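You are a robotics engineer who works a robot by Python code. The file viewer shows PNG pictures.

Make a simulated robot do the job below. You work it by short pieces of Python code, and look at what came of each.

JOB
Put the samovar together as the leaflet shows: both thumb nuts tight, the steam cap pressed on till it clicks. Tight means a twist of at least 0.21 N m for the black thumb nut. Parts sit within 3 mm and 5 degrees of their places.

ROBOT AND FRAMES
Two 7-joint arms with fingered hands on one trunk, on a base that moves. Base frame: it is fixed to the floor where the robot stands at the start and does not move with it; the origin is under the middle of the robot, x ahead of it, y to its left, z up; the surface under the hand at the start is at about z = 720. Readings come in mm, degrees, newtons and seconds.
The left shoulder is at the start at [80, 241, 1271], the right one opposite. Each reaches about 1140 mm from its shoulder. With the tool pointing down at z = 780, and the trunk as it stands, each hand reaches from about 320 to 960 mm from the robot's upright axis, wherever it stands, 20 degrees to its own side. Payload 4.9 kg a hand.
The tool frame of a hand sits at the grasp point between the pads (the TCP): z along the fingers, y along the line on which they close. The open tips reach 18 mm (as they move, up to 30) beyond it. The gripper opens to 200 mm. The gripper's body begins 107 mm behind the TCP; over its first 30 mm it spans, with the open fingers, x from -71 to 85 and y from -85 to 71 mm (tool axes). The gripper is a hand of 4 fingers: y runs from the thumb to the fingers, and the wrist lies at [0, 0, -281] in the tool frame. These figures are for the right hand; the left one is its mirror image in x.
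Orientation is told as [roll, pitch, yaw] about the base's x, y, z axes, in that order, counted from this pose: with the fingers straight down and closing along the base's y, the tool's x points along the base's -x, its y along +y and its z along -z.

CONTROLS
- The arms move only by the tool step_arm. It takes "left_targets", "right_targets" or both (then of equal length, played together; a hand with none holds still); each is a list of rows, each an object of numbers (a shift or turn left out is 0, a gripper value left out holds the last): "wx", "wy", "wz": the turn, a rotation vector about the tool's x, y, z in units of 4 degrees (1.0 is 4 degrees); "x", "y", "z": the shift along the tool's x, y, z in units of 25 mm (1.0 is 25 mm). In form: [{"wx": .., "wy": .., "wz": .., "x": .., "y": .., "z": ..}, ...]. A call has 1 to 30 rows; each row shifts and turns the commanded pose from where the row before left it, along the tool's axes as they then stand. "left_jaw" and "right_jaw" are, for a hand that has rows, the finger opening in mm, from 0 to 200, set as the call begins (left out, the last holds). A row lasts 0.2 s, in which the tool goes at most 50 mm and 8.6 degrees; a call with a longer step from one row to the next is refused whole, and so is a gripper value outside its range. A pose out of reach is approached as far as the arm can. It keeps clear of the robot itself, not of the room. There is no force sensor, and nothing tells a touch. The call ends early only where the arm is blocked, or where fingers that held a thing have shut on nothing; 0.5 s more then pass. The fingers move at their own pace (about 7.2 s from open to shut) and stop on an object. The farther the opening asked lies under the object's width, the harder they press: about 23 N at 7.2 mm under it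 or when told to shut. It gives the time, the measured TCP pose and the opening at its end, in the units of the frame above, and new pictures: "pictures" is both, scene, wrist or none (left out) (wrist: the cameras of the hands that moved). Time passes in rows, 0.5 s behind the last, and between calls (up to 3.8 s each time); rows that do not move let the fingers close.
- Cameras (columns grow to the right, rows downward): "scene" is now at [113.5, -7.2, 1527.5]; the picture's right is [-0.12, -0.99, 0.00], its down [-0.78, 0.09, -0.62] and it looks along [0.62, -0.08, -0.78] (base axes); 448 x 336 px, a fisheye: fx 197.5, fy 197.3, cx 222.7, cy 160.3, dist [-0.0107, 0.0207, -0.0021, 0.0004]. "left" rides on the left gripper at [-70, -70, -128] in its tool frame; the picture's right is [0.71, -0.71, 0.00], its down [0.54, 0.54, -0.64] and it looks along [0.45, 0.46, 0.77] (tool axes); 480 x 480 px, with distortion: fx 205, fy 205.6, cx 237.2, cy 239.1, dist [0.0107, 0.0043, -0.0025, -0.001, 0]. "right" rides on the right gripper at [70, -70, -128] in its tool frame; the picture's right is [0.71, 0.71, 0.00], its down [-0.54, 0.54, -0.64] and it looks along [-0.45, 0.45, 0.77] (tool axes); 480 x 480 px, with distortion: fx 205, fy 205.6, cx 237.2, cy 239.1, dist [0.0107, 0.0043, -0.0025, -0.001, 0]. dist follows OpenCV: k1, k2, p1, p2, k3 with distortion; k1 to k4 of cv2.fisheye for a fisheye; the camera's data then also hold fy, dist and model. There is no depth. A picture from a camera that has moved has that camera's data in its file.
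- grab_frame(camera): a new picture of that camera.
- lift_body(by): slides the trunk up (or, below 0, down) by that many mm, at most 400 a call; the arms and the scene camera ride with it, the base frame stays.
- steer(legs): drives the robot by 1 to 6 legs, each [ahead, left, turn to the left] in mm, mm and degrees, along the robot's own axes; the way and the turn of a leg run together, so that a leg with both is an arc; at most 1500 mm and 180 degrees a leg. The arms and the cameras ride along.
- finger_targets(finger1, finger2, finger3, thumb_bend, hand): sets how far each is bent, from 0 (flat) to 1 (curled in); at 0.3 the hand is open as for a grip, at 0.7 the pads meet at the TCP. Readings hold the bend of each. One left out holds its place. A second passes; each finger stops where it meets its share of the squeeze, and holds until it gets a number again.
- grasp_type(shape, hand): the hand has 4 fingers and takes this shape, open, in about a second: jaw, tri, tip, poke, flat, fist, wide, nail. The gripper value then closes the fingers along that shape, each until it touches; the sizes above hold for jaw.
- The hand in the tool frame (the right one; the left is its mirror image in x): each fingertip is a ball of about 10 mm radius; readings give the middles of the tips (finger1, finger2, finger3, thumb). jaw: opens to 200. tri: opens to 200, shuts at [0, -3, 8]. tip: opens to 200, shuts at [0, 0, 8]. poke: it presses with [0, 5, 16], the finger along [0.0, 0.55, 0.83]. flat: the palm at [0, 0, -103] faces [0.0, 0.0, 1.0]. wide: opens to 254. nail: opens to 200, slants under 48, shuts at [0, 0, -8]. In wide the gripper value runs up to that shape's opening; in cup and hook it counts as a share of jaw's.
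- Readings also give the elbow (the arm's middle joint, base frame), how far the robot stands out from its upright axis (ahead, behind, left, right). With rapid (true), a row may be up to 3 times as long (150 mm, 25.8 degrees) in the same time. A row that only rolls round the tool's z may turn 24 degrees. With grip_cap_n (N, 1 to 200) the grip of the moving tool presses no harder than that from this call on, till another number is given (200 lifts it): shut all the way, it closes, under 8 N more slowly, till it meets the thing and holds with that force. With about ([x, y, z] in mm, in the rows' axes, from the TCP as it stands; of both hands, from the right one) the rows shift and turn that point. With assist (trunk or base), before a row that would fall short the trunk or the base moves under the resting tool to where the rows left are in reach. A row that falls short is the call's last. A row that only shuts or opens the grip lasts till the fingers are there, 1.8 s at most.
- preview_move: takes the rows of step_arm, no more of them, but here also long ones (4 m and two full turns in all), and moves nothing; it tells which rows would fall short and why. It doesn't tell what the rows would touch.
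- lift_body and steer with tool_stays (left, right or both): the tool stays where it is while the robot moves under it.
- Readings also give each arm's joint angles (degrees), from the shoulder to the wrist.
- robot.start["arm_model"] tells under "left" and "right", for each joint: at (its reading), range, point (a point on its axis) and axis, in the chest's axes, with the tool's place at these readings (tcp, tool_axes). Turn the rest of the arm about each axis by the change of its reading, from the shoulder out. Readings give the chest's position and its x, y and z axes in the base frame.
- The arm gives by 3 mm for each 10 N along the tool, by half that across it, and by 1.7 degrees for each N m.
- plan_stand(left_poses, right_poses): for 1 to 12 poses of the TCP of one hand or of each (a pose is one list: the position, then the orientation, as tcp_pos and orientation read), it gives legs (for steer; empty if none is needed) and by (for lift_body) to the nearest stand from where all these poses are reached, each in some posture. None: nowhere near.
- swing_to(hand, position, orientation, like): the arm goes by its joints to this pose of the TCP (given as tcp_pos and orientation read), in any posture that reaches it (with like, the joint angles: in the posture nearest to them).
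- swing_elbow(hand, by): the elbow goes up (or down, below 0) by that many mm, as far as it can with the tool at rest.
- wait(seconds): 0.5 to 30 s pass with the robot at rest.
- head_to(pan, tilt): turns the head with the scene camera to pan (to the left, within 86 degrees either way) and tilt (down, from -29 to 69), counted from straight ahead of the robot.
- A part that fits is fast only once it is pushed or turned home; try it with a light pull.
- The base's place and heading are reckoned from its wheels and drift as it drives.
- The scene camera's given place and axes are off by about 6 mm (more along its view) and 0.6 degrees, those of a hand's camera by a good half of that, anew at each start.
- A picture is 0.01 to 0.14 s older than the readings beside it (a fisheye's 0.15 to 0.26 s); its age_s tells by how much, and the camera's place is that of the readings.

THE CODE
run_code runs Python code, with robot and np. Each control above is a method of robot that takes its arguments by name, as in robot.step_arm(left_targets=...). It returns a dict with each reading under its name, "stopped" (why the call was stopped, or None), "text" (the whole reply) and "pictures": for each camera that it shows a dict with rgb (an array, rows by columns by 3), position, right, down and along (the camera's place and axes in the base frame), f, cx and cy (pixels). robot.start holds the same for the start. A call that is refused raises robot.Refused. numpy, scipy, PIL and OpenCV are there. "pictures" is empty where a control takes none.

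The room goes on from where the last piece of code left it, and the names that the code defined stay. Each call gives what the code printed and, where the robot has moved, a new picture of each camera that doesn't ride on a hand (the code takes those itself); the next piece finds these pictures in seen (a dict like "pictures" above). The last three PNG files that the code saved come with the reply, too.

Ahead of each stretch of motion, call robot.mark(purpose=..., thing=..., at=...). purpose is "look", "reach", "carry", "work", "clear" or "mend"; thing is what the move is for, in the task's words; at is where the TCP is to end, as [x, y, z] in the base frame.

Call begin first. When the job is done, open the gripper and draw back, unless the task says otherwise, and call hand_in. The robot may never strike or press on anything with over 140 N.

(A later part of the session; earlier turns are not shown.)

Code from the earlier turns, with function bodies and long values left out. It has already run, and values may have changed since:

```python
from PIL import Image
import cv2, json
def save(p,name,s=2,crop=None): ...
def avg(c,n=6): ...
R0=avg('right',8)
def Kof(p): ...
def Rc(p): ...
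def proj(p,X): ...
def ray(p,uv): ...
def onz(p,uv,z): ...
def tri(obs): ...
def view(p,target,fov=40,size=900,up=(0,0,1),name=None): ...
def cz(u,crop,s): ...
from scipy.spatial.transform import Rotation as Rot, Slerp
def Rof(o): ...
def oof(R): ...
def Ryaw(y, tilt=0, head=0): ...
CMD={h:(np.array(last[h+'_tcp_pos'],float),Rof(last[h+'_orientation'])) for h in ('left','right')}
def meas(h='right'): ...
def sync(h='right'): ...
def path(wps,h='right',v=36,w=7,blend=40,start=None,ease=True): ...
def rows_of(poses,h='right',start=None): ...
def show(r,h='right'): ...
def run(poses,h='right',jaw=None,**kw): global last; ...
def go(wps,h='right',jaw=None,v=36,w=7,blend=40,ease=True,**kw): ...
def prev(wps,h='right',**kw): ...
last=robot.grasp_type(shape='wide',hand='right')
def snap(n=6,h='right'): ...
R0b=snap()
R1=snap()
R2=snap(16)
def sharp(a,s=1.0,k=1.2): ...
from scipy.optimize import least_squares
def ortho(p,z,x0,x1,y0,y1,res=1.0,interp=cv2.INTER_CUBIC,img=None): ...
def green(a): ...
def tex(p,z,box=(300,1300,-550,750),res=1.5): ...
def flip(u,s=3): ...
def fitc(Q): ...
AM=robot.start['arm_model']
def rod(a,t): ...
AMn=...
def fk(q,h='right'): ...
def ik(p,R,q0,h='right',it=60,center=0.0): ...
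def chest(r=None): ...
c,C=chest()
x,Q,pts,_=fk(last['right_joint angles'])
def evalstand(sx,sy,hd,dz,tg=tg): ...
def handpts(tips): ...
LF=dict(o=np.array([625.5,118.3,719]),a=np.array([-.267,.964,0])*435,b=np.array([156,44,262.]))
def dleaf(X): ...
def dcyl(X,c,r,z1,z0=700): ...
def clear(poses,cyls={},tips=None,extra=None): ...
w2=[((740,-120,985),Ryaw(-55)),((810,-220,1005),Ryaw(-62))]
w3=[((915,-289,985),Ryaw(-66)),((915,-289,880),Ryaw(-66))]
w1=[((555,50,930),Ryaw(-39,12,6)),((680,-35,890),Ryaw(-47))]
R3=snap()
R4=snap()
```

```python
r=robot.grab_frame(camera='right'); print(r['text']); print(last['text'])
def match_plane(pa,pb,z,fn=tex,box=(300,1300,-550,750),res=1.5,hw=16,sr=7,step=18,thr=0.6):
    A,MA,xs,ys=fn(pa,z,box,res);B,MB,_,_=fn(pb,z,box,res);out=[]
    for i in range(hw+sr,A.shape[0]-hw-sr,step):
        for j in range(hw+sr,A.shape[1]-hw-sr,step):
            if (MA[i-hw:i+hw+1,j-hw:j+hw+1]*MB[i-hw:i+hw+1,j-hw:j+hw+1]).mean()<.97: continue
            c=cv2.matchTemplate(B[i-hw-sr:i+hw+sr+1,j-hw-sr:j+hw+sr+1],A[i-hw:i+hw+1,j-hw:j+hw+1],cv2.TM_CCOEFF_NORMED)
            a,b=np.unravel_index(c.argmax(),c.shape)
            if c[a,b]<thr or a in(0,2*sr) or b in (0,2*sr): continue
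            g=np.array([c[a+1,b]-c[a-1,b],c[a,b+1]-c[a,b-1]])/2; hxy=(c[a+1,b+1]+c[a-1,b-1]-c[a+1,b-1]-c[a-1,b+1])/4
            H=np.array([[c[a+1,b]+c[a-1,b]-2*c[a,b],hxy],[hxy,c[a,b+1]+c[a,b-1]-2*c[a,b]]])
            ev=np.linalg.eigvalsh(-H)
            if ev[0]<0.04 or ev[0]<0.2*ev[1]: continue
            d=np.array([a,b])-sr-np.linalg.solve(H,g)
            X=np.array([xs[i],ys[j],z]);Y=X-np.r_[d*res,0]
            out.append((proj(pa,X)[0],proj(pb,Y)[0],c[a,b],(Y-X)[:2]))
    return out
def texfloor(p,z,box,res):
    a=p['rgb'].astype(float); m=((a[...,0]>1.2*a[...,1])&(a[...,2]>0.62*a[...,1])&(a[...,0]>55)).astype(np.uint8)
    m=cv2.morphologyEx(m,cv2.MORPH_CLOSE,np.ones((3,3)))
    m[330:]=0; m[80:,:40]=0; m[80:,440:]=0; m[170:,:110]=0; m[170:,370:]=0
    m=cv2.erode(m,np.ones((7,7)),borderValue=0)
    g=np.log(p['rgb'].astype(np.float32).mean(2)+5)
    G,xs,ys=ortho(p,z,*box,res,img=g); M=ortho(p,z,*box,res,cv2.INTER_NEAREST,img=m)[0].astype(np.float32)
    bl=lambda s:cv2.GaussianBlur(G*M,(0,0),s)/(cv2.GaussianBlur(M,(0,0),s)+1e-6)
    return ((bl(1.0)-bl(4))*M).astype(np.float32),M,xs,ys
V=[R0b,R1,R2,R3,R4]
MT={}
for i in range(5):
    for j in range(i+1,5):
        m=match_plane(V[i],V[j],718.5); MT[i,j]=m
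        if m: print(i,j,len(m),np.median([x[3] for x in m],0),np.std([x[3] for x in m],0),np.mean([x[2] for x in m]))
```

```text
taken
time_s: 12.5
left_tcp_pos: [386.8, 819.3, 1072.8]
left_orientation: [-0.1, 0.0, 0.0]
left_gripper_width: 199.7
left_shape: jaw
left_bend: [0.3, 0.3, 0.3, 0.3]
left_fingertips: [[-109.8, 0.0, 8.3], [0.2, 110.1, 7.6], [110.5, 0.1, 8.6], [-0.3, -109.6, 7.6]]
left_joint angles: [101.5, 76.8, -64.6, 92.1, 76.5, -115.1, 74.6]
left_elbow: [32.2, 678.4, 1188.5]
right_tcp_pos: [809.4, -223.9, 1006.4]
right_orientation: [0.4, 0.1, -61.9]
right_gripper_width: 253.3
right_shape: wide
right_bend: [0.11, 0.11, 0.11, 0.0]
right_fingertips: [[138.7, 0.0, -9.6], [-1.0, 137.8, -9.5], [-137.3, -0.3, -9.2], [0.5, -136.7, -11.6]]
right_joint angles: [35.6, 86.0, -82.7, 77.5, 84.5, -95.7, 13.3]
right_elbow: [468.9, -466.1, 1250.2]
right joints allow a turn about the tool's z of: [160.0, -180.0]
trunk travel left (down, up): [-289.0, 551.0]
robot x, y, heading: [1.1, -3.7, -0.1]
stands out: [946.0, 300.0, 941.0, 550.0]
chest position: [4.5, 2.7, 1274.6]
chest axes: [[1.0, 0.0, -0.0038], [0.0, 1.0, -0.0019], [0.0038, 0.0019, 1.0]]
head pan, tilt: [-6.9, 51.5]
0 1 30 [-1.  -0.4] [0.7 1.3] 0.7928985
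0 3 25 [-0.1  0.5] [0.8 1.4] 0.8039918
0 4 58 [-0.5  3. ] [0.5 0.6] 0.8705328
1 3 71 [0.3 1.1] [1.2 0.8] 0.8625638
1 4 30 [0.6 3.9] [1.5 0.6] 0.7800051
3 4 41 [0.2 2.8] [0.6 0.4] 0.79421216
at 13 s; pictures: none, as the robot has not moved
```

```python
MF={}
for i in range(5):
    for j in range(i+1,5):
        m=match_plane(V[i],V[j],0,texfloor,(-200,2400,-2000,900),6,hw=12,sr=6,step=12,thr=.7); MF[i,j]=m
        if m: print(i,j,len(m),np.median([x[3] for x in m],0),np.std([x[3] for x in m],0),np.mean([x[2] for x in m]))
# leaflet plane
ea=LF['a']/np.linalg.norm(LF['a']);eb=LF['b']-ea*(LF['b']@ea);eb/=np.linalg.norm(eb);EL=np.array([eb,ea,np.cross(eb,ea)]).T
def inframe(p,o,E):
    q=dict(p);q['position']=E.T@(p['position']-o)
    for k in('right','down','along'): q[k]=E.T@p[k]
    return q
def texleaf(p,z,box,res):
    a=p['rgb'].astype(float); m=((a[...,0]>140)&(a[...,0]>a[...,2])&(a[...,2]>110)).astype(np.uint8)
    m=cv2.erode(cv2.morphologyEx(m,cv2.MORPH_CLOSE,np.ones((31,31))),np.ones((5,5)))
    G,xs,ys=ortho(p,z,*box,res,img=p['rgb'].astype(np.float32).mean(2)); M=ortho(p,z,*box,res,cv2.INTER_NEAREST,img=m)[0].astype(np.float32)
    return cv2.GaussianBlur(G,(0,0),1.2)-cv2.GaussianBlur(G,(0,0),3),M,xs,ys
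ML={}
for i,j in [(0,1),(1,2),(0,2)]:
    m=match_plane(inframe(V[i],LF['o'],EL),inframe(V[j],LF['o'],EL),0,texleaf,(-20,320,-20,450),1.5,hw=12,sr=10,step=12,thr=.75);ML[i,j]=m
    if m: print('leaf',i,j,len(m),np.median([x[3] for x in m],0),np.std([x[3] for x in m],0))
def adj(p,he,d=np.zeros(6)):
    q=dict(p);R=Rot.from_matrix(Rc(p)).as_matrix()
    q['position']=p['position']+R@he[:3]+d[:3];R=Rot.from_rotvec(np.radians(d[3:6])).as_matrix()@R@Rot.from_rotvec(np.radians(he[3:6])).as_matrix()
    q['right'],q['down'],q['along']=R.T
    if len(he)>6: q['f']=p['f']*(1+he[6]/100);q['fy']=p['fy']*(1+he[7]/100);q['cx']=p['cx']+he[8];q['cy']=p['cy']+he[9]
    return q
def arr(M): return {k:(np.array([x[0] for x in m]),np.array([x[1] for x in m])) for k,m in M.items() if len(m)>1}
def BA(V,MT,MF,ML,sp=0.8,sa=0.12,intr=1e-3):
    n=len(V);T,Fl,L=arr(MT),arr(MF),arr(ML)
    def res(x):
        he=x[:10];W=[adj(V[i],he,x[17+6*i:23+6*i]) for i in range(n)];r=[]
        E=EL@Rot.from_rotvec(np.radians([x[13],x[14],0])).as_matrix();WL=[inframe(w,LF['o'],E) for w in W]
        E=Rot.from_rotvec(np.radians([x[15],x[16],0])).as_matrix();WT=[inframe(w,np.array([700,0,718.5]),E) for w in W]
        for M,z,Ws in((T,x[10],WT),(Fl,x[11]-718.5,WT),(L,x[12],WL)):
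            for (i,j),(a,b) in M.items():
                X=(onz(Ws[i],a,z)+onz(Ws[j],b,z))/2; e=np.r_[(proj(Ws[i],X)-a).ravel(),(proj(Ws[j],X)-b).ravel()]/.2
                r.append(np.sign(e)*np.sqrt(np.log1p(e**2)))
        r.append(he/np.r_[[2.5]*3,[.3]*3,intr,intr,intr*2,intr*2]);r.append(x[11:12]/3);r.append(x[15:17]/.2);r.append((x[17:].reshape(-1,6)/np.r_[[sp]*3,[sa]*3]).ravel())
        return np.concatenate(r)
    s=least_squares(res,np.zeros(17+6*n),diff_step=None,x_scale='jac');sd=np.sqrt(np.diag(np.linalg.inv(s.jac.T@s.jac)))
    with np.printoptions(precision=2): print('cost',s.cost,len(s.fun),'\nhe',s.x[:10],'\nsd',sd[:10],'\nplanes',s.x[10:17],sd[10:17]);print(s.x[17:].reshape(-1,6))
    return s.x
x1=BA(V,MT,MF,ML); x2=BA(V,MT,MF,ML,intr=1)
```

```text
leaf 0 1 56 [-0.9 -4.1] [0.7 1. ]
leaf 1 2 147 [ 2.9 -8.5] [0.5 2. ]
leaf 0 2 43 [  1.7 -10.7] [0.8 1.7]
cost 202.3662817185223 2047 
he [ 0.71  1.73  0.6  -0.25 -0.19 -0.16  0.   -0.   -0.   -0.  ] 
sd [1.1  1.44 1.8  0.11 0.1  0.12 0.   0.   0.   0.  ] 
planes [ 4.08  0.    3.45 -0.62 -1.77 -0.24  0.1 ] [2.14 3.   1.79 0.11 0.12 0.1  0.11]
[[-0.42 -0.18 -0.44 -0.01 -0.01  0.03]
 [ 0.66  0.01 -0.48  0.06 -0.03 -0.05]
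 [-0.52  0.26  0.44  0.02 -0.    0.02]
 [ 0.69 -0.15 -0.03 -0.04  0.02  0.07]
 [-0.41  0.07  0.51 -0.04  0.02 -0.04]]
cost 199.6228599754152 2047 
he [ 0.74  0.97  0.61 -0.17 -0.18 -0.17  0.04  0.04 -0.19 -0.57] 
sd [1.13 1.85 1.94 0.15 0.11 0.12 0.23 0.31 0.22 0.79] 
planes [ 4.01  0.    3.67 -0.57 -1.73 -0.09  0.14] [2.24 3.   1.89 0.15 0.14 0.12 0.13]
[[-0.42 -0.17 -0.09 -0.04 -0.    0.03]
 [ 0.58  0.12 -0.79  0.07 -0.04 -0.07]
 [-0.36  0.2   0.38  0.05 -0.01 -0.01]
 [ 0.51 -0.27 -0.12 -0.01  0.02  0.08]
 [-0.31  0.12  0.62 -0.06  0.03  0.  ]]
at 13 s; pictures: none, as the robot has not moved
```

```python
HE=x1[:10].copy()
W=[adj(V[i],HE,x1[17+6*i:23+6*i]) for i in range(5)]
ims=[ortho(w,0,-200,2400,-2000,900,6)[0] for w in (W[0],W[1],W[3],W[4])]
save(np.vstack([np.hstack(ims[:2]),np.hstack(ims[2:])]),'a.png',1.4)
def f3(u): return flip(np.array(u)+[0,300])
for n,o in dict(FR=[(0,flip((611,866))),(1,cz((399,295),(0,0),2.5)),(3,f3((868,711)))],FL=[(0,flip((465,798))),(1,cz((604,324),(0,0),2.5)),(3,f3((512,867)))],BL=[(0,flip((565,686))),(1,cz((582,485),(0,0),2.5)),(3,f3((468,535)))],BR=[(0,flip((694,736))),(1,cz((423,466),(0,0),2.5)),(3,f3((738,449))),(4,f3((407,868)))],
  tap=[(0,flip((881,838))),(1,cz((144,409),(0,0),2.5)),(3,f3((1110,372))),(4,f3((766,698)))],tube=[(0,cz((295,882),(80,170),9)),(4,f3((786,320)))],
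  hL=[(0,cz((878,888),(80,170),9)),(4,f3((558,470))),(3,f3((938,126)))],hR=[(0,cz((160,145),(80,170),9)),(4,f3((1000,493)))],
  sL=[(0,cz((510,968),(80,170),9)),(4,f3((662,343)))],sR=[(0,cz((55,597),(80,170),9)),(4,f3((903,353)))]).items():
    print(n,tri([(W[i],u) for i,u in o]))
ims=[ortho(w,740,590,810,-110,110,.4)[0] for w in (W[0],W[1],W[3],W[4])]
save(np.vstack([np.hstack(ims[:2]),np.hstack(ims[2:])]),'b.png',1)
```

```text
FR (array([657.7, -95.7, 739. ]), [array([ 0.2, -0.1]), array([-0.1, -0.4]), array([0.3, 0.9])])
FL (array([607.9,  47. , 737.5]), [array([ 0. , -0.2]), array([-0.1,  0.4]), array([ 0.2, -0.3])])
BL (array([750.4,  98.1, 736.3]), [array([-0., -0.]), array([-0.1, -0.3]), array([0.4, 0.3])])
BR (array([796.2, -46.6, 742.4]), [array([0.1, 0.1]), array([-0.1, -0.1]), array([-0. , -0.1]), array([-0.2,  0.3])])
tap (array([ 807.1, -244.5,  786.5]), [array([-0.1,  0.2]), array([-0.1, -0.1]), array([-0. , -0.3]), array([ 0., -0.])])
tube (array([ 922.6, -287.3,  943.8]), [array([-0.2,  0.2]), array([ 0.1, -0.3])])
hL (array([ 930.2, -164. ,  862.2]), [array([-0.4,  0.2]), array([ 0.1, -0.6]), array([0.1, 0.1])])
hR (array([ 846.7, -384.3,  864. ]), [array([-0.3,  0.1]), array([ 0.1, -0.3])])
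sL (array([ 960. , -233.3,  912.1]), [array([ 0.2, -0.1]), array([-0. ,  0.2])])
sR (array([ 913.8, -351.4,  914.5]), [array([ 0.5, -0.3]), array([-0.1,  0.5])])
at 13 s; pictures: a.png, b.png
```

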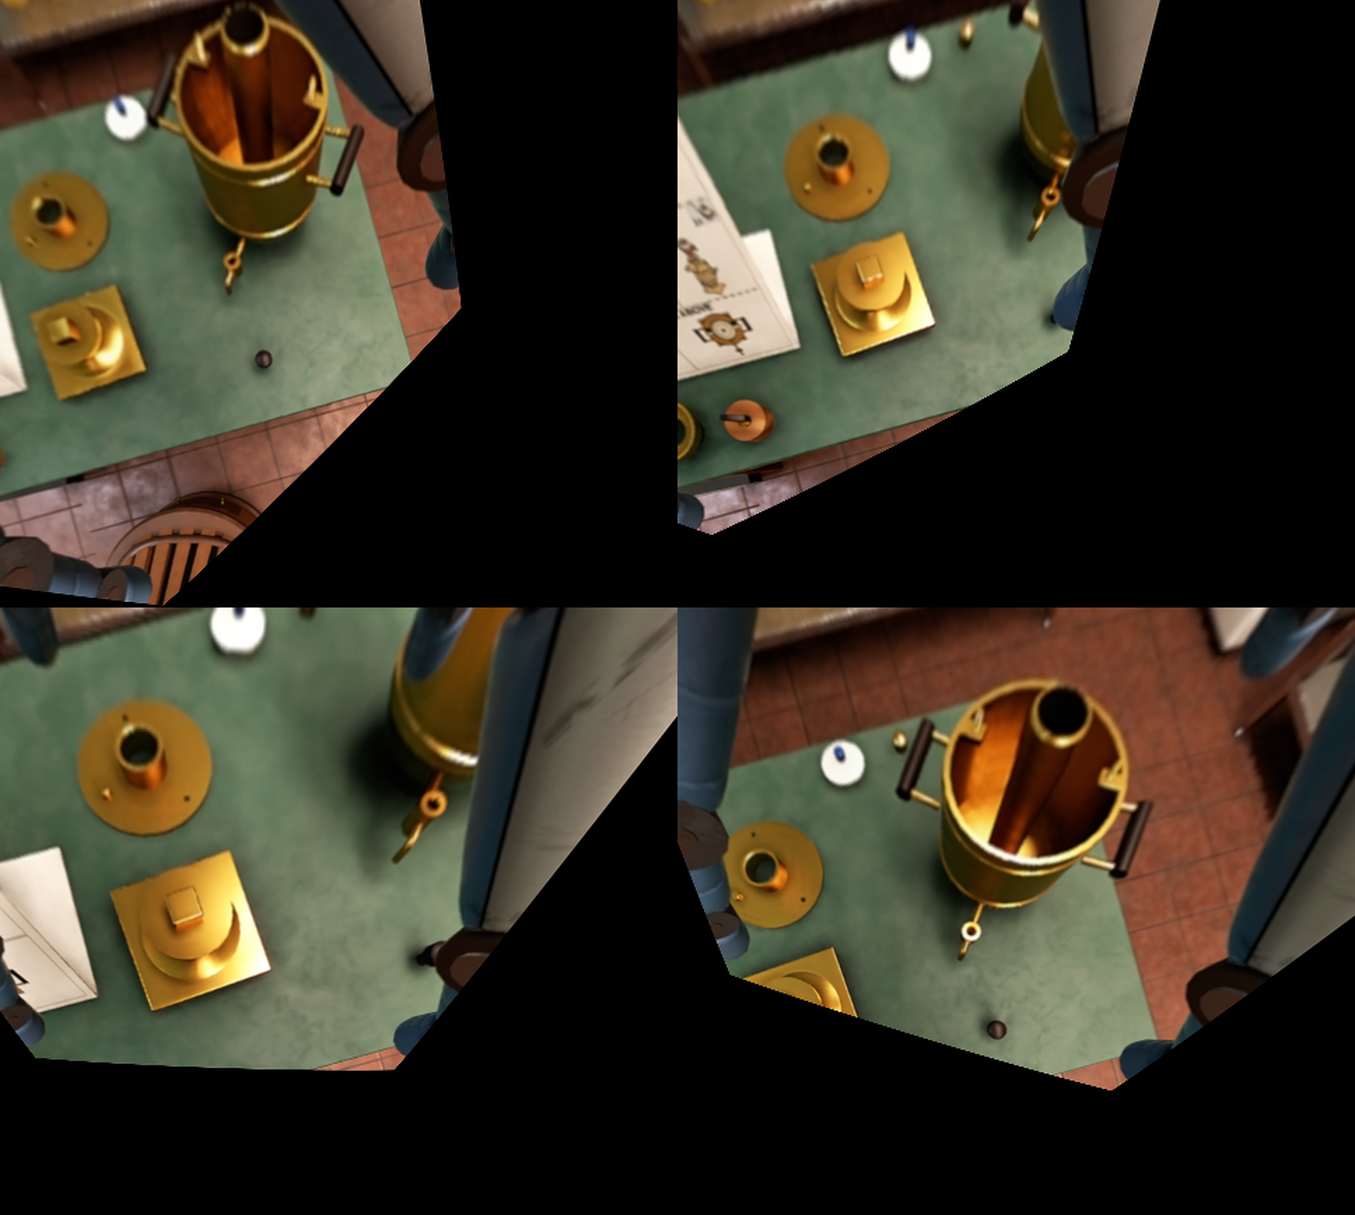

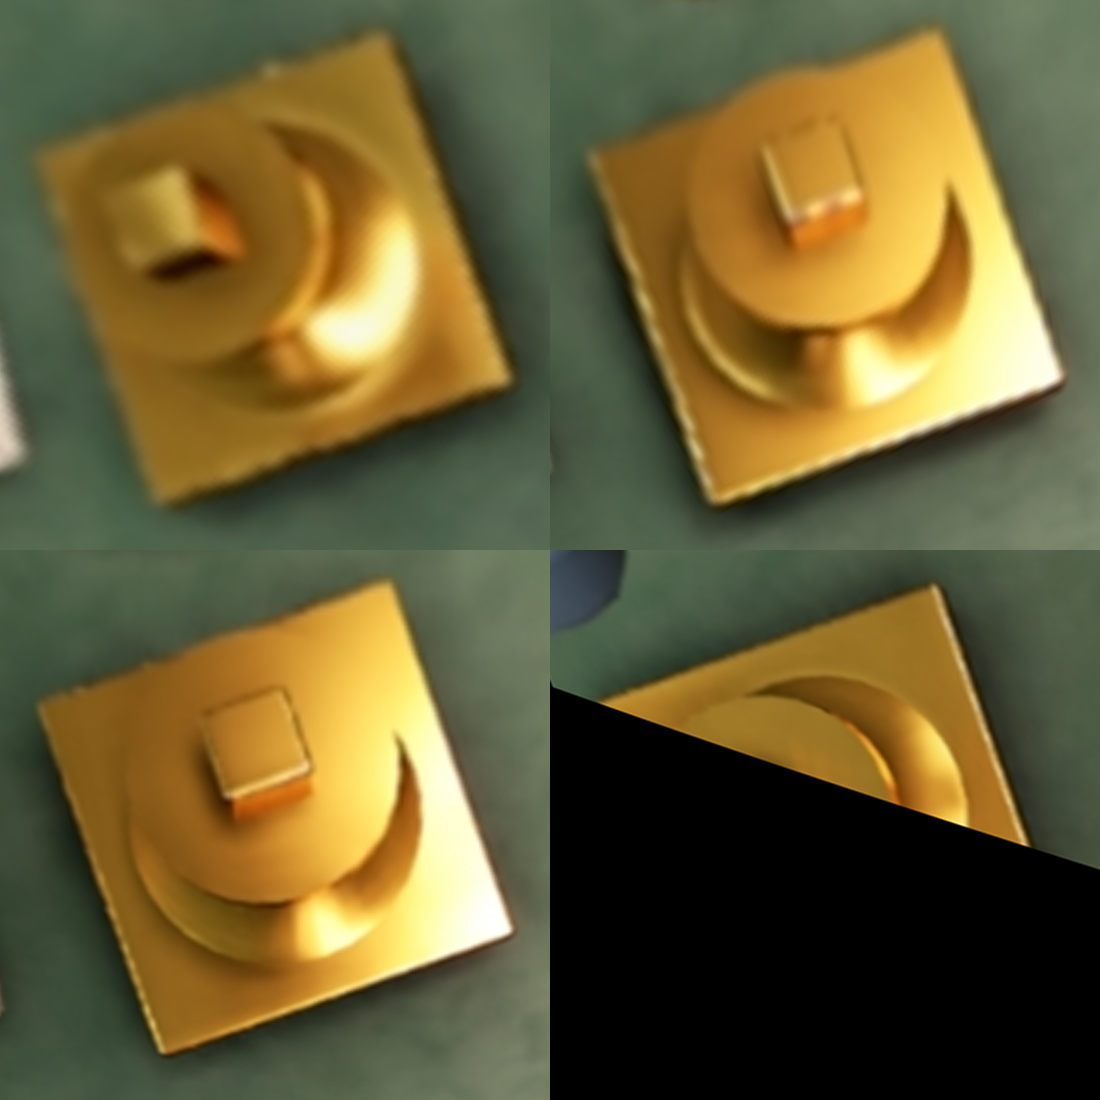

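```python
def o2i(w,u,off): return proj(w,[810-(u[1]-off[1])*.4,110-(u[0]-off[0])*.4,740])[0]
pg=[]
for a,b,c in zip([(103,192),(186,163),(210,243),(135,270),(244,257),(168,283)],[(758,141),(838,117),(865,196),(787,224),(866,223),(795,248)],[(199,714),(283,686),(313,771),(228,802),(311,794),(236,822)]):
    t=tri([(W[0],o2i(W[0],a,(0,0))),(W[1],o2i(W[1],b,(550,0))),(W[3],o2i(W[3],c,(0,550)))]);print(t);pg.append(t[0])
print('peg top',np.mean(pg[:4],0))
for w,off,us in [(W[0],(0,0),[(34,153),(389,30),(513,382),(160,505)]),(W[1],(550,0),[(586,153),(938,28),(1065,381),(711,505)]),(W[3],(0,550),[(37,704),(390,578),(515,932),(161,1055)])]:
    Q=np.array([onz(w,o2i(w,u,off),740) for u in us]);d=Q[1]+Q[0]-Q[2]-Q[3];e=Q[0]+Q[3]-Q[1]-Q[2];print(Q.mean(0),np.degrees(np.arctan2(d[1],d[0])),np.degrees(np.arctan2(e[1],e[0]))-90,np.linalg.norm(d)/2)
from scipy.ndimage import map_coordinates
def circ(c,r,a0=0,a1=360,n=48,R=np.eye(3)):
    a=np.radians(np.linspace(a0,a1,n));return np.array(c)+np.c_[r*np.cos(a),r*np.sin(a),0*a]@R.T
def edges(w,X,sr=2.5,ch=None,sign=0):
    uv=proj(w,X);t=np.gradient(uv,axis=0);t/=np.linalg.norm(t,axis=1)[:,None]+1e-9;nrm=np.c_[-t[:,1],t[:,0]]  # outward for ccw seen from above
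    s=np.arange(-sr-.5,sr+.51,.125);Q=uv[:,None]+s[None,:,None]*nrm[:,None]
    I=np.stack([map_coordinates(w['rgb'][...,k].astype(float),[Q[...,1],Q[...,0]],order=3) for k in range(3)],-1)
    G=I[:,8:]-I[:,:-8]
    G=np.linalg.norm(G,axis=2) if ch is None else (G@np.array(ch)*sign if sign else np.abs(G@np.array(ch)))
    k=G.argmax(1);ok=(k>0)&(k<G.shape[1]-1)&(G.max(1)>6)&(uv>3).all(1)&(uv<476).all(1)
    return uv+s[4:-4][k][:,None]*nrm,nrm,ok
def fit(model,x0,srs=(3,2,1.5),prior=None,quiet=False):
    x=np.array(x0,float)
    for sr in srs:
        E=[edges(m[0],m[1],sr,*m[2:]) for m in model(x)]
        def res(y):
            r=[((proj(m[0],m[1])-e)*n).sum(1)[ok] for m,(e,n,ok) in zip(model(y),E)]
            if prior is not None: r.append(np.atleast_1d(prior(y)))
            return np.concatenate(r)
        s=least_squares(res,x,loss='cauchy',f_scale=.35);x=s.x
    if not quiet:
        with np.printoptions(precision=2): print('fit',x,'n',len(s.fun),'mad',round(np.median(np.abs(s.fun)),2))
    return x
def overlay(w,curves,c=None,half=60,size=700,rot=True):
    uv=[proj(w,X) for X in curves]; c=np.concatenate(uv).mean(0) if c is None else (proj(w,c)[0] if len(c)==3 else np.array(c))
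    s=size/(2*half);sg=-1 if rot else 1
    M=np.array([[sg*s,0,size/2-sg*s*c[0]],[0,sg*s,size/2-sg*s*c[1]]]);im=cv2.warpAffine(w['rgb'],M,(size,size),flags=cv2.INTER_LANCZOS4).copy()
    for u in uv:
        for q in u@M[:,:2].T+M[:,2]:
            if np.abs(q).max()<5000: cv2.circle(im,(int(q[0]*16),int(q[1]*16)),22,(0,255,255),-1,cv2.LINE_AA,4)
    overlay.inv=lambda u:(np.array(u)-M[:,2])/(sg*s)
    return im
def mb(x):
    cx,cy,zr,ro,ri,zt,rt=x
    return [(W[0],circ((cx,cy,zr),ro,50,270,40),(1,1,0),-1),(W[4],circ((cx,cy,zr),ro,10,310,50),(1,1,0),-1),(W[0],circ((cx,cy,zr),ri,70,240,30),(0,1,0),1),(W[4],circ((cx,cy,zr),ri,70,240,30),(0,1,0),1),(W[0],circ((cx,cy,zt),rt,60,300,20),(1,1,0),1),(W[4],circ((cx,cy,zt),rt,30,290,20),(1,1,0),1)]
xb=fit(mb,[922,-287.3,898,82,75,943,19],srs=(4,3,2,1.5))
save(np.hstack([overlay(w,[m[1] for m in mb(xb) if m[0] is w],half=65) for w in (W[0],W[4])]),'a.png',1)
```

```text
(array([710.3,  17.3, 800. ]), [array([0., 0.]), array([-0.1, -0.2]), array([0.2, 0.2])])
(array([721.3,  -9.3, 796.7]), [array([ 0.1, -0.1]), array([0.1, 0.1]), array([-0.1,  0.3])])
(array([693. , -18.8, 798.5]), [array([ 0. , -0.1]), array([0., 0.]), array([-0. ,  0.1])])
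(array([683.8,   8.1, 797.5]), [array([ 0.1, -0.1]), array([ 0.1, -0. ]), array([-0.2,  0.3])])
(array([693.9, -17.8, 781.4]), [array([0. , 0.1]), array([ 0.4, -0.1]), array([-0.6,  0.4])])
(array([683.2,   7.3, 784.4]), [array([ 0.1, -0. ]), array([ 0.3, -0.1]), array([-0.6,  0.5])])
peg top [702.1  -0.7 798.2]
[703.    0.4 740. ] 19.550644303728152 19.160173121981146 149.4143232759148
[703.3   0.  740. ] 19.66926766159283 19.427298663635497 149.73696937047913
[703.1  -0.3 740. ] 19.452787064125182 19.401874388625586 149.5360825858756
fit [ 921.75 -286.76  897.09   83.03   76.75  946.83   17.63] n 186 mad 0.12
at 13 s; pictures: a.png
```

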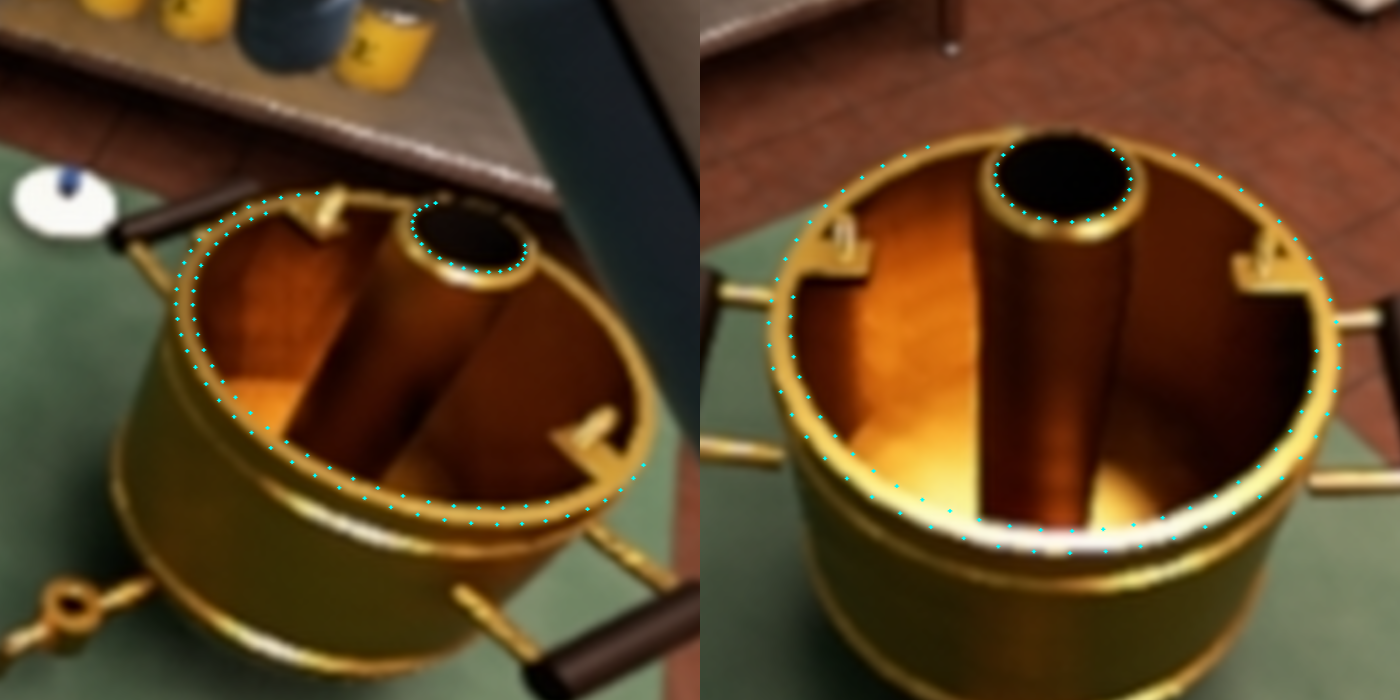

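```python
Rct=Rot.from_matrix([p['R'].T@Rc(p) for p in V]).mean().as_matrix(); pct=np.mean([p['R'].T@(p['position']-p['tcp']) for p in V],0)
print(pct,pct+Rct@HE[:3])
def toolcam(p):
    q=dict(p);q['position']=pct;q['right'],q['down'],q['along']=Rct.T;return adj(q,HE)
tc=toolcam(R0)
def onplane(p,uv,n,d):
    r=ray(p,uv);n=np.array(n,float);return p['position']+r*(d-n@p['position'])/(n@r)
for u in [(122,320),(168,214),(28,285),(198,365),(110,183),(222,252)]: print('f1',onplane(tc,cz(u,(0,0),2),(0,1,0),-13))
for u in [(828,320),(783,215)]: print('th',onplane(tc,cz(u,(0,0),2),(1,0,0),13))
for u in [(236,215),(200,290),(195,420),(243,640),(8,345),(2,690),(170,168)]: print('f1 sil',onplane(tc,cz(u,(0,0),2),(0,1,0),0))
def ball(w,c,r=10):
    d=np.array(c)-w['position'];d/=np.linalg.norm(d);a=np.cross(d,[.3,.2,.9]);a/=np.linalg.norm(a);return circ(c,r,n=24,R=np.array([a,np.cross(d,a),d]).T)
Image.fromarray(overlay(tc,[ball(tc,t) for t in robot.start['right_fingertips']],c=(240,200),half=170,size=1200)).save('a.png')
for z in (875,880,885): print(z,np.linalg.norm(onz(W[4],f3((778,549)),z)[:2]-xb[:2]))
for z in (790,800,810): print(z,np.linalg.norm(onz(W[4],f3((770,622)),z)[:2]-xb[:2]))
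```

```text
[  69.2  -70.6 -128.3] [  68.5  -68.9 -129. ]
f1 [ 205.3  -13.  -289.8]
f1 [ 156.5  -13.  -289.6]
f1 [ 167.8  -13.  -237.4]
f1 [ 332.5  -13.  -444. ]
f1 [ 140.9  -13.  -254.9]
f1 [ 192.2  -13.  -359.1]
th [  13.  -205.  -290.9]
th [  13.  -156.6 -290.4]
f1 sil [ 192.     0.  -403.6]
f1 sil [ 250.8    0.  -409.5]
f1 sil [ 660.4    0.  -713.6]
f1 sil [-204.9    0.     1.3]
f1 sil [ 216.5    0.  -261.4]
f1 sil [1653.4    0.  -579. ]
f1 sil [ 155.     0.  -314.5]
875 81.6801652203097
880 84.42374094920686
885 87.1685723871666
790 81.91256017643249
800 86.04034248658141
810 90.17141139333165
at 13 s; pictures: a.png
```

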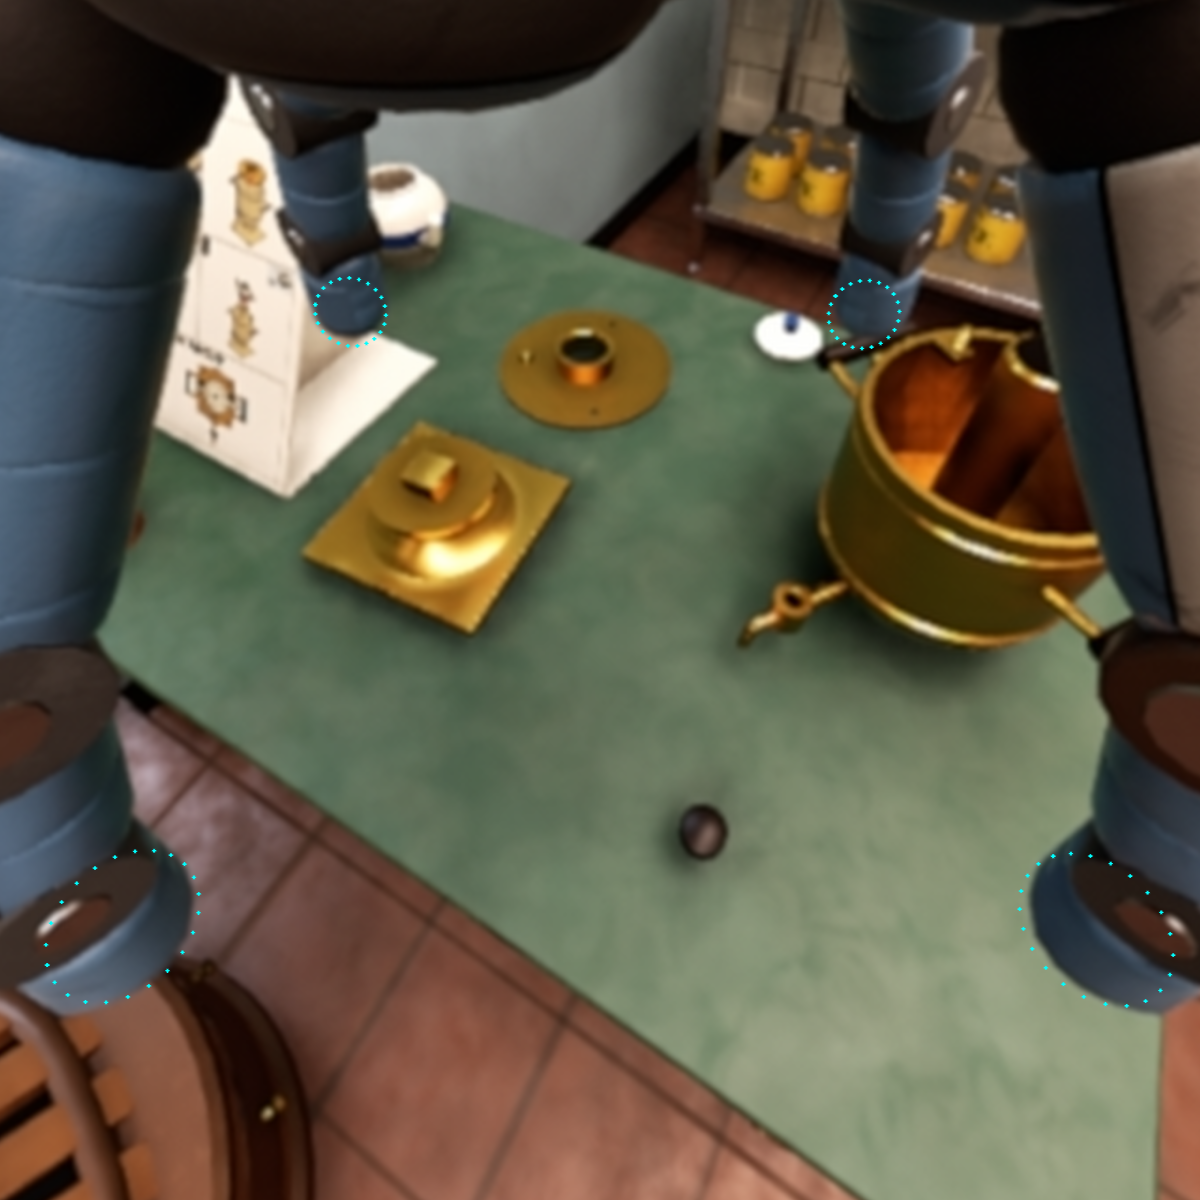

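```python
for u in [(122,320),(168,214),(28,285),(198,365),(110,183),(222,252)]: print('th',onplane(tc,cz(u,(0,0),2),(1,0,0),12))
for u in [(828,320),(783,215)]: print('f1',onplane(tc,cz(u,(0,0),2),(0,1,0),-12))
for u in [(236,215),(200,290),(195,420),(243,640),(8,345),(2,690),(170,168)]: print('th sil',onplane(tc,cz(u,(0,0),2),(1,0,0),0))
for u in [(258,97),(290,238)]: print('f2',onplane(tc,overlay.inv(u),(1,0,0),12))
for u in [(960,100),(924,242)]: print('f3',onplane(tc,overlay.inv(u),(0,1,0),-12))
BODY=np.array([921.8,-286.8]); Rb=Ryaw(-65.6)
sync()
prev([((*BODY,975),Rb),((*BODY,880),Rb)]);
```

```text
th [ 12.  -92.  -62.6]
th [  12.  -104.8  -25.8]
th [  12.  -100.7  -67.2]
th [ 12.  -80.9 -61.5]
th [  12.  -112.5  -30.7]
th [ 12.  -94.4 -23.8]
f1 [ 91.7 -12.  -61.3]
f1 [104.5 -12.  -24.2]
th sil [   0.  -107.1   23.3]
th sil [  0.  -94.8 -23.5]
th sil [  0.  -76.9 -61.3]
th sil [  0.  -51.6 -96.3]
th sil [   0.  -100.8  -67.7]
th sil [   0.   -71.9 -109.5]
th sil [   0.  -123.5   18. ]
f2 [ 12.   87.7 -64.4]
f2 [ 12.  100.  -26.7]
f3 [-89.7 -12.  -63.7]
f3 [-100.4  -12.   -25.9]
8 every row is in reach
right fingertips at the last pose, as now bent (base frame): [[863.0, -160.0, 888.0], [1046.0, -229.0, 888.0], [976.0, -411.0, 889.0], [795.0, -342.0, 892.0]]
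at 13 s; pictures: scene
```

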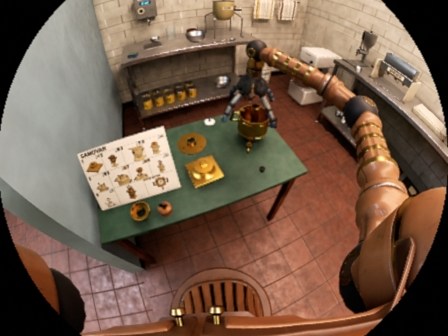

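```python
robot.mark(purpose='reach',thing='samovar body',at=[921.8,-286.8,881])
go([((*BODY,975),Rb),((*BODY,881),Rb)],jaw=205,v=28,blend=30)
R5=snap(); S5=avg('scene',4)
w=adj(R5,HE)
def mb1(x,w):
    cx,cy,zr=x[:3]
    return [(w,circ((cx,cy,zr),83.0,110,210,30),(1,1,0),-1),(w,circ((cx,cy,zr),76.8,110,210,30),(0,1,0),1),(w,circ((cx,cy,zr+49.7),17.7,50,270,20),(1,1,0),1)]
Image.fromarray(overlay(w,[circ((*BODY,897.1),83,n=90),circ((*BODY,897.1),76.8,n=90),circ((*BODY,946.8),17.6),circ((807.1,-244.5,786.5),13,n=16)],c=(240,190),half=200,size=1200)).save('a.png')
```

```text
t 15.3 stop None | tcp [921.0, -285.6, 880.3] [-0.4, -0.1, -65.6] | cmd [ 921.8 -286.8  881. ] [  0.    0.  -65.6] | w 201.2 [0.28, 0.29, 0.29, 0.28]
   tips [[112.7, 0.0, 6.8], [0.4, 111.0, 6.6], [-112.4, -0.6, 7.6], [-0.4, -113.5, 6.4]] q [19.9, 81.3, -86.0, 34.9, 81.6, -85.4, -9.4] elbow [509.5, -354.9, 1206.6] chest [5.0, 2.3, 1270.3]
at 15 s; pictures: scene, a.png
```

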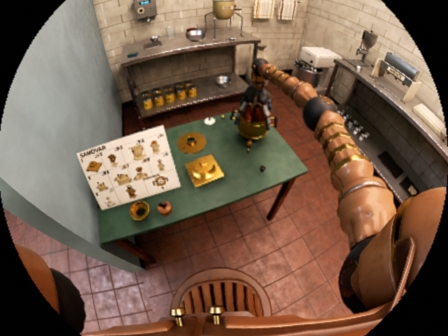

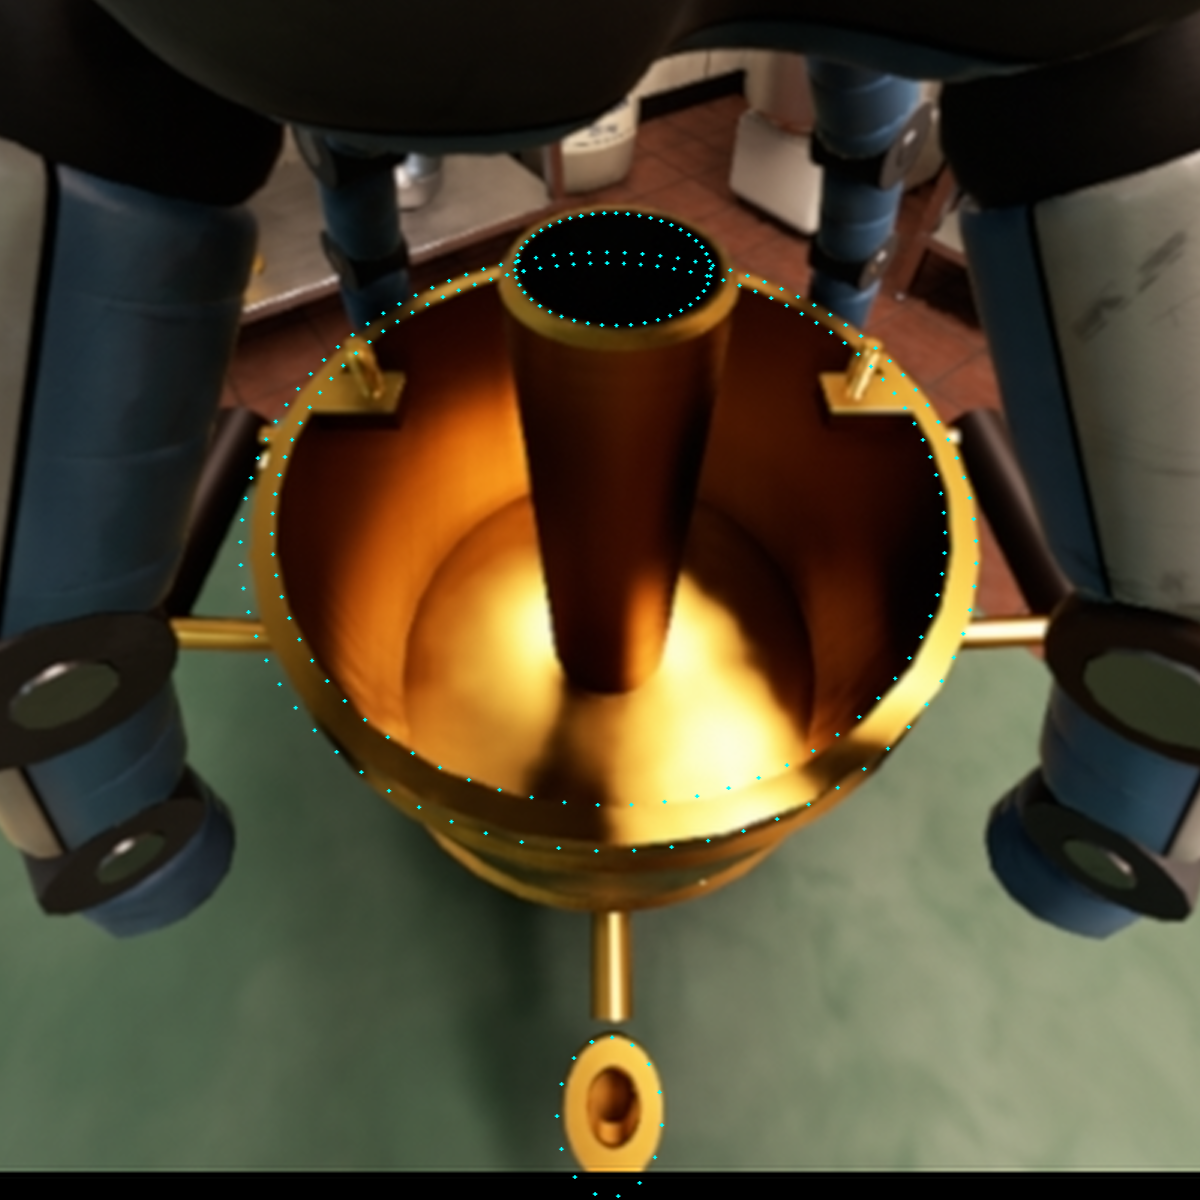

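```python
def hold(n=1,h='right',jaw=None,**kw): return run([CMD[h]]*n,h,jaw,**kw)
hold(1,jaw=0)
print(last['text'])
R6=snap()
w=adj(R6,HE)
Image.fromarray(overlay(w,[circ((*BODY,897.1),83,n=90),circ((*BODY,897.1),76.8,n=90),circ((*BODY,946.8),17.6),circ((807.1,-244.5,786.5),13,n=16)],c=(240,190),half=200,size=1200)).save('a.png')
```

```text
t 17.8 stop None | tcp [921.2, -285.4, 880.2] [-0.5, -0.1, -65.6] | cmd [ 921.8 -286.8  881. ] [  0.    0.  -65.6] | w 157.9 [0.39, 0.38, 0.38, 0.39]
   tips [[87.1, -0.2, 7.9], [-0.2, 89.1, 8.1], [-90.5, 0.3, 8.2], [-0.4, -88.8, 7.9]] q [19.8, 81.3, -86.0, 34.7, 81.6, -85.4, -9.4] elbow [509.7, -350.5, 1203.8] chest [5.1, 2.4, 1270.3]
time_s: 17.8
left_tcp_pos: [386.7, 819.2, 1073.1]
left_orientation: [-0.1, 0.0, 0.0]
left_gripper_width: 199.7
left_shape: jaw
left_bend: [0.3, 0.3, 0.3, 0.3]
left_fingertips: [[-109.8, 0.0, 8.3], [0.2, 110.1, 7.6], [110.5, 0.1, 8.6], [-0.3, -109.6, 7.6]]
left_joint angles: [101.4, 77.2, -64.3, 92.1, 76.8, -115.4, 74.7]
left_elbow: [28.9, 681.8, 1189.2]
right_tcp_pos: [921.2, -285.4, 880.2]
right_orientation: [-0.5, -0.1, -65.6]
right_gripper_width: 157.9
right_shape: wide
right_bend: [0.39, 0.38, 0.38, 0.39]
right_fingertips: [[87.1, -0.2, 7.9], [-0.2, 89.1, 8.1], [-90.5, 0.3, 8.2], [-0.4, -88.8, 7.9]]
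right_joint angles: [19.8, 81.3, -86.0, 34.7, 81.6, -85.4, -9.4]
right_elbow: [509.7, -350.5, 1203.8]
right joints allow a turn about the tool's z of: [180.0, -160.0]
trunk travel left (down, up): [-289.0, 551.0]
robot x, y, heading: [1.1, -3.7, -0.1]
stands out: [1027.0, 300.0, 941.0, 423.0]
chest position: [5.1, 2.4, 1270.3]
chest axes: [[1.0, 0.0001, -0.0043], [-0.0001, 1.0, -0.0021], [0.0043, 0.0021, 1.0]]
head pan, tilt: [-6.9, 51.5]
at 18 s; pictures: scene, a.png
```

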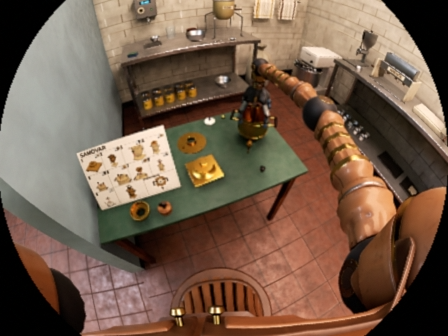

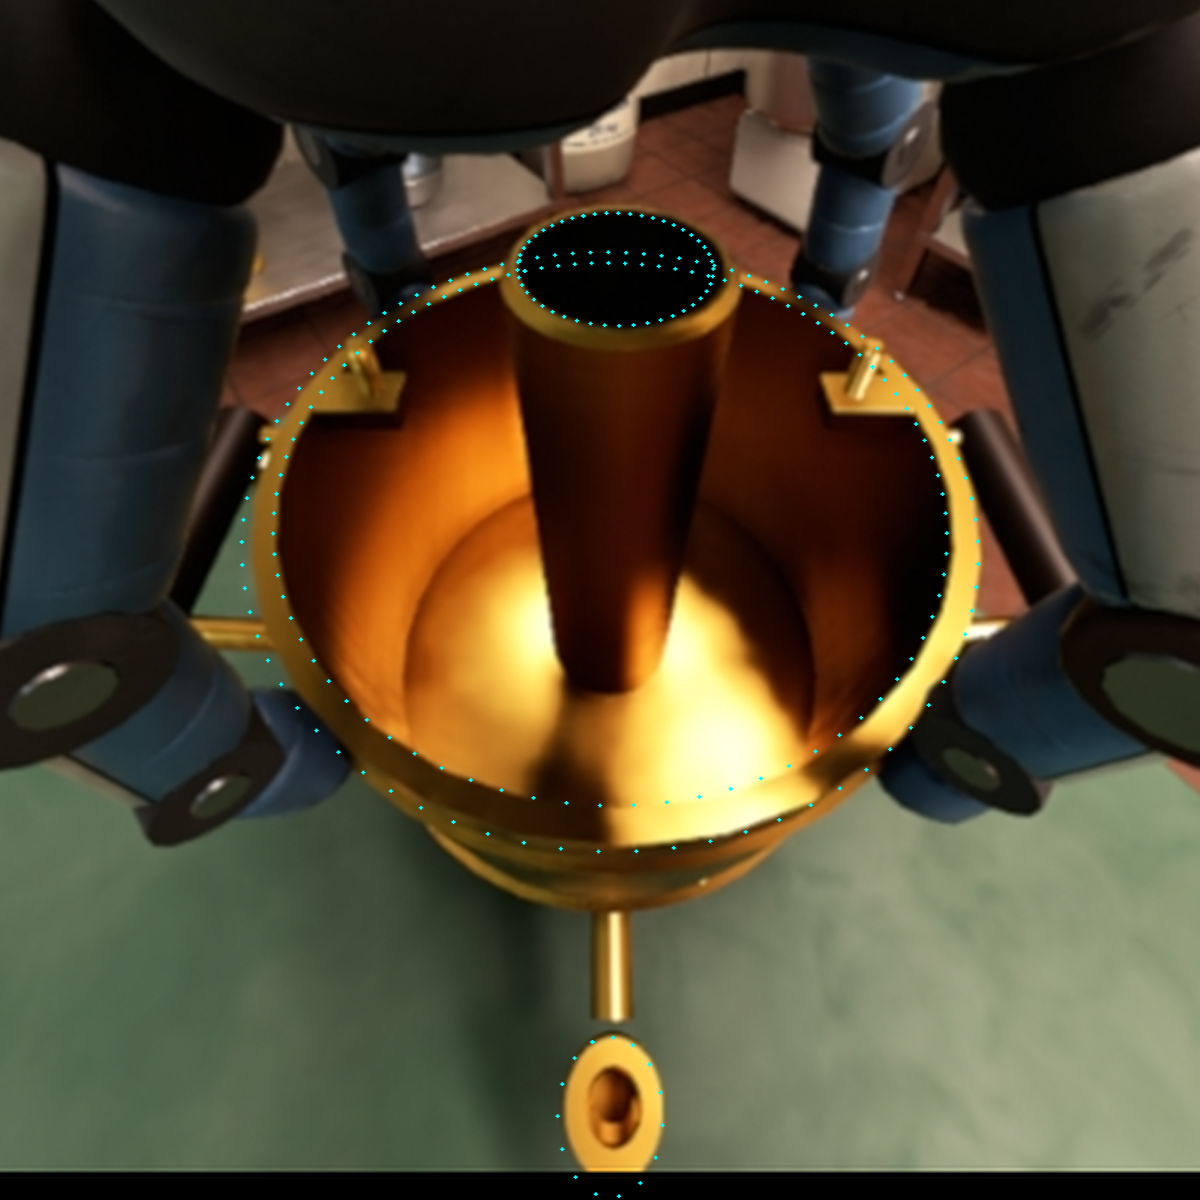

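```python
robot.mark(purpose='carry',thing='samovar body',at=[703,0,940])
Rp=Ryaw(-25.5)
go([((*BODY,925),Rb),((880,-235,990),Ryaw(-58)),((703,-0.5,990),Rp),((703,-0.5,972),Rp)],v=26,w=5,blend=25)
R7=snap(); S7=avg('scene',4)
def sq(c,s,yaw,n=10):
    Q=np.array([[1,1],[-1,1],[-1,-1],[1,-1],[1,1]])*s/2;Rz=Rot.from_euler('z',yaw,degrees=True).as_matrix()
    return [np.c_[np.linspace(Q[i],Q[i+1],n),np.zeros(n)]@Rz.T+c for i in range(4)]
BASE=np.array([703.1,0.0])
w=adj(R7,HE)
Image.fromarray(overlay(w,sq((*BASE,740),149.6,19.5,30),c=(240,190),half=200,size=1200)).save('a.png')
save(np.abs(R7['rgb'].astype(int)-R6['rgb']).astype(np.uint8)[::-1,::-1],'b.png',2)
save(S7,'c.png',9,(150,90,260,200))
```

```text
t 22.9 stop None | tcp [700.4, 1.7, 970.4] [-0.5, 0.3, -25.7] | cmd [703.   -0.5 972. ] [  0.    0.  -25.5] | w 157.4 [0.39, 0.38, 0.38, 0.39]
   tips [[87.1, -0.2, 7.9], [-0.2, 89.1, 8.1], [-89.9, 0.2, 7.9], [-0.4, -88.8, 7.9]] q [21.9, 83.9, -85.6, 91.0, 84.0, -94.7, 4.3] elbow [506.2, -366.4, 1226.4] chest [5.4, 2.7, 1271.1]
at 23 s; pictures: scene, a.png, b.png, c.png
```

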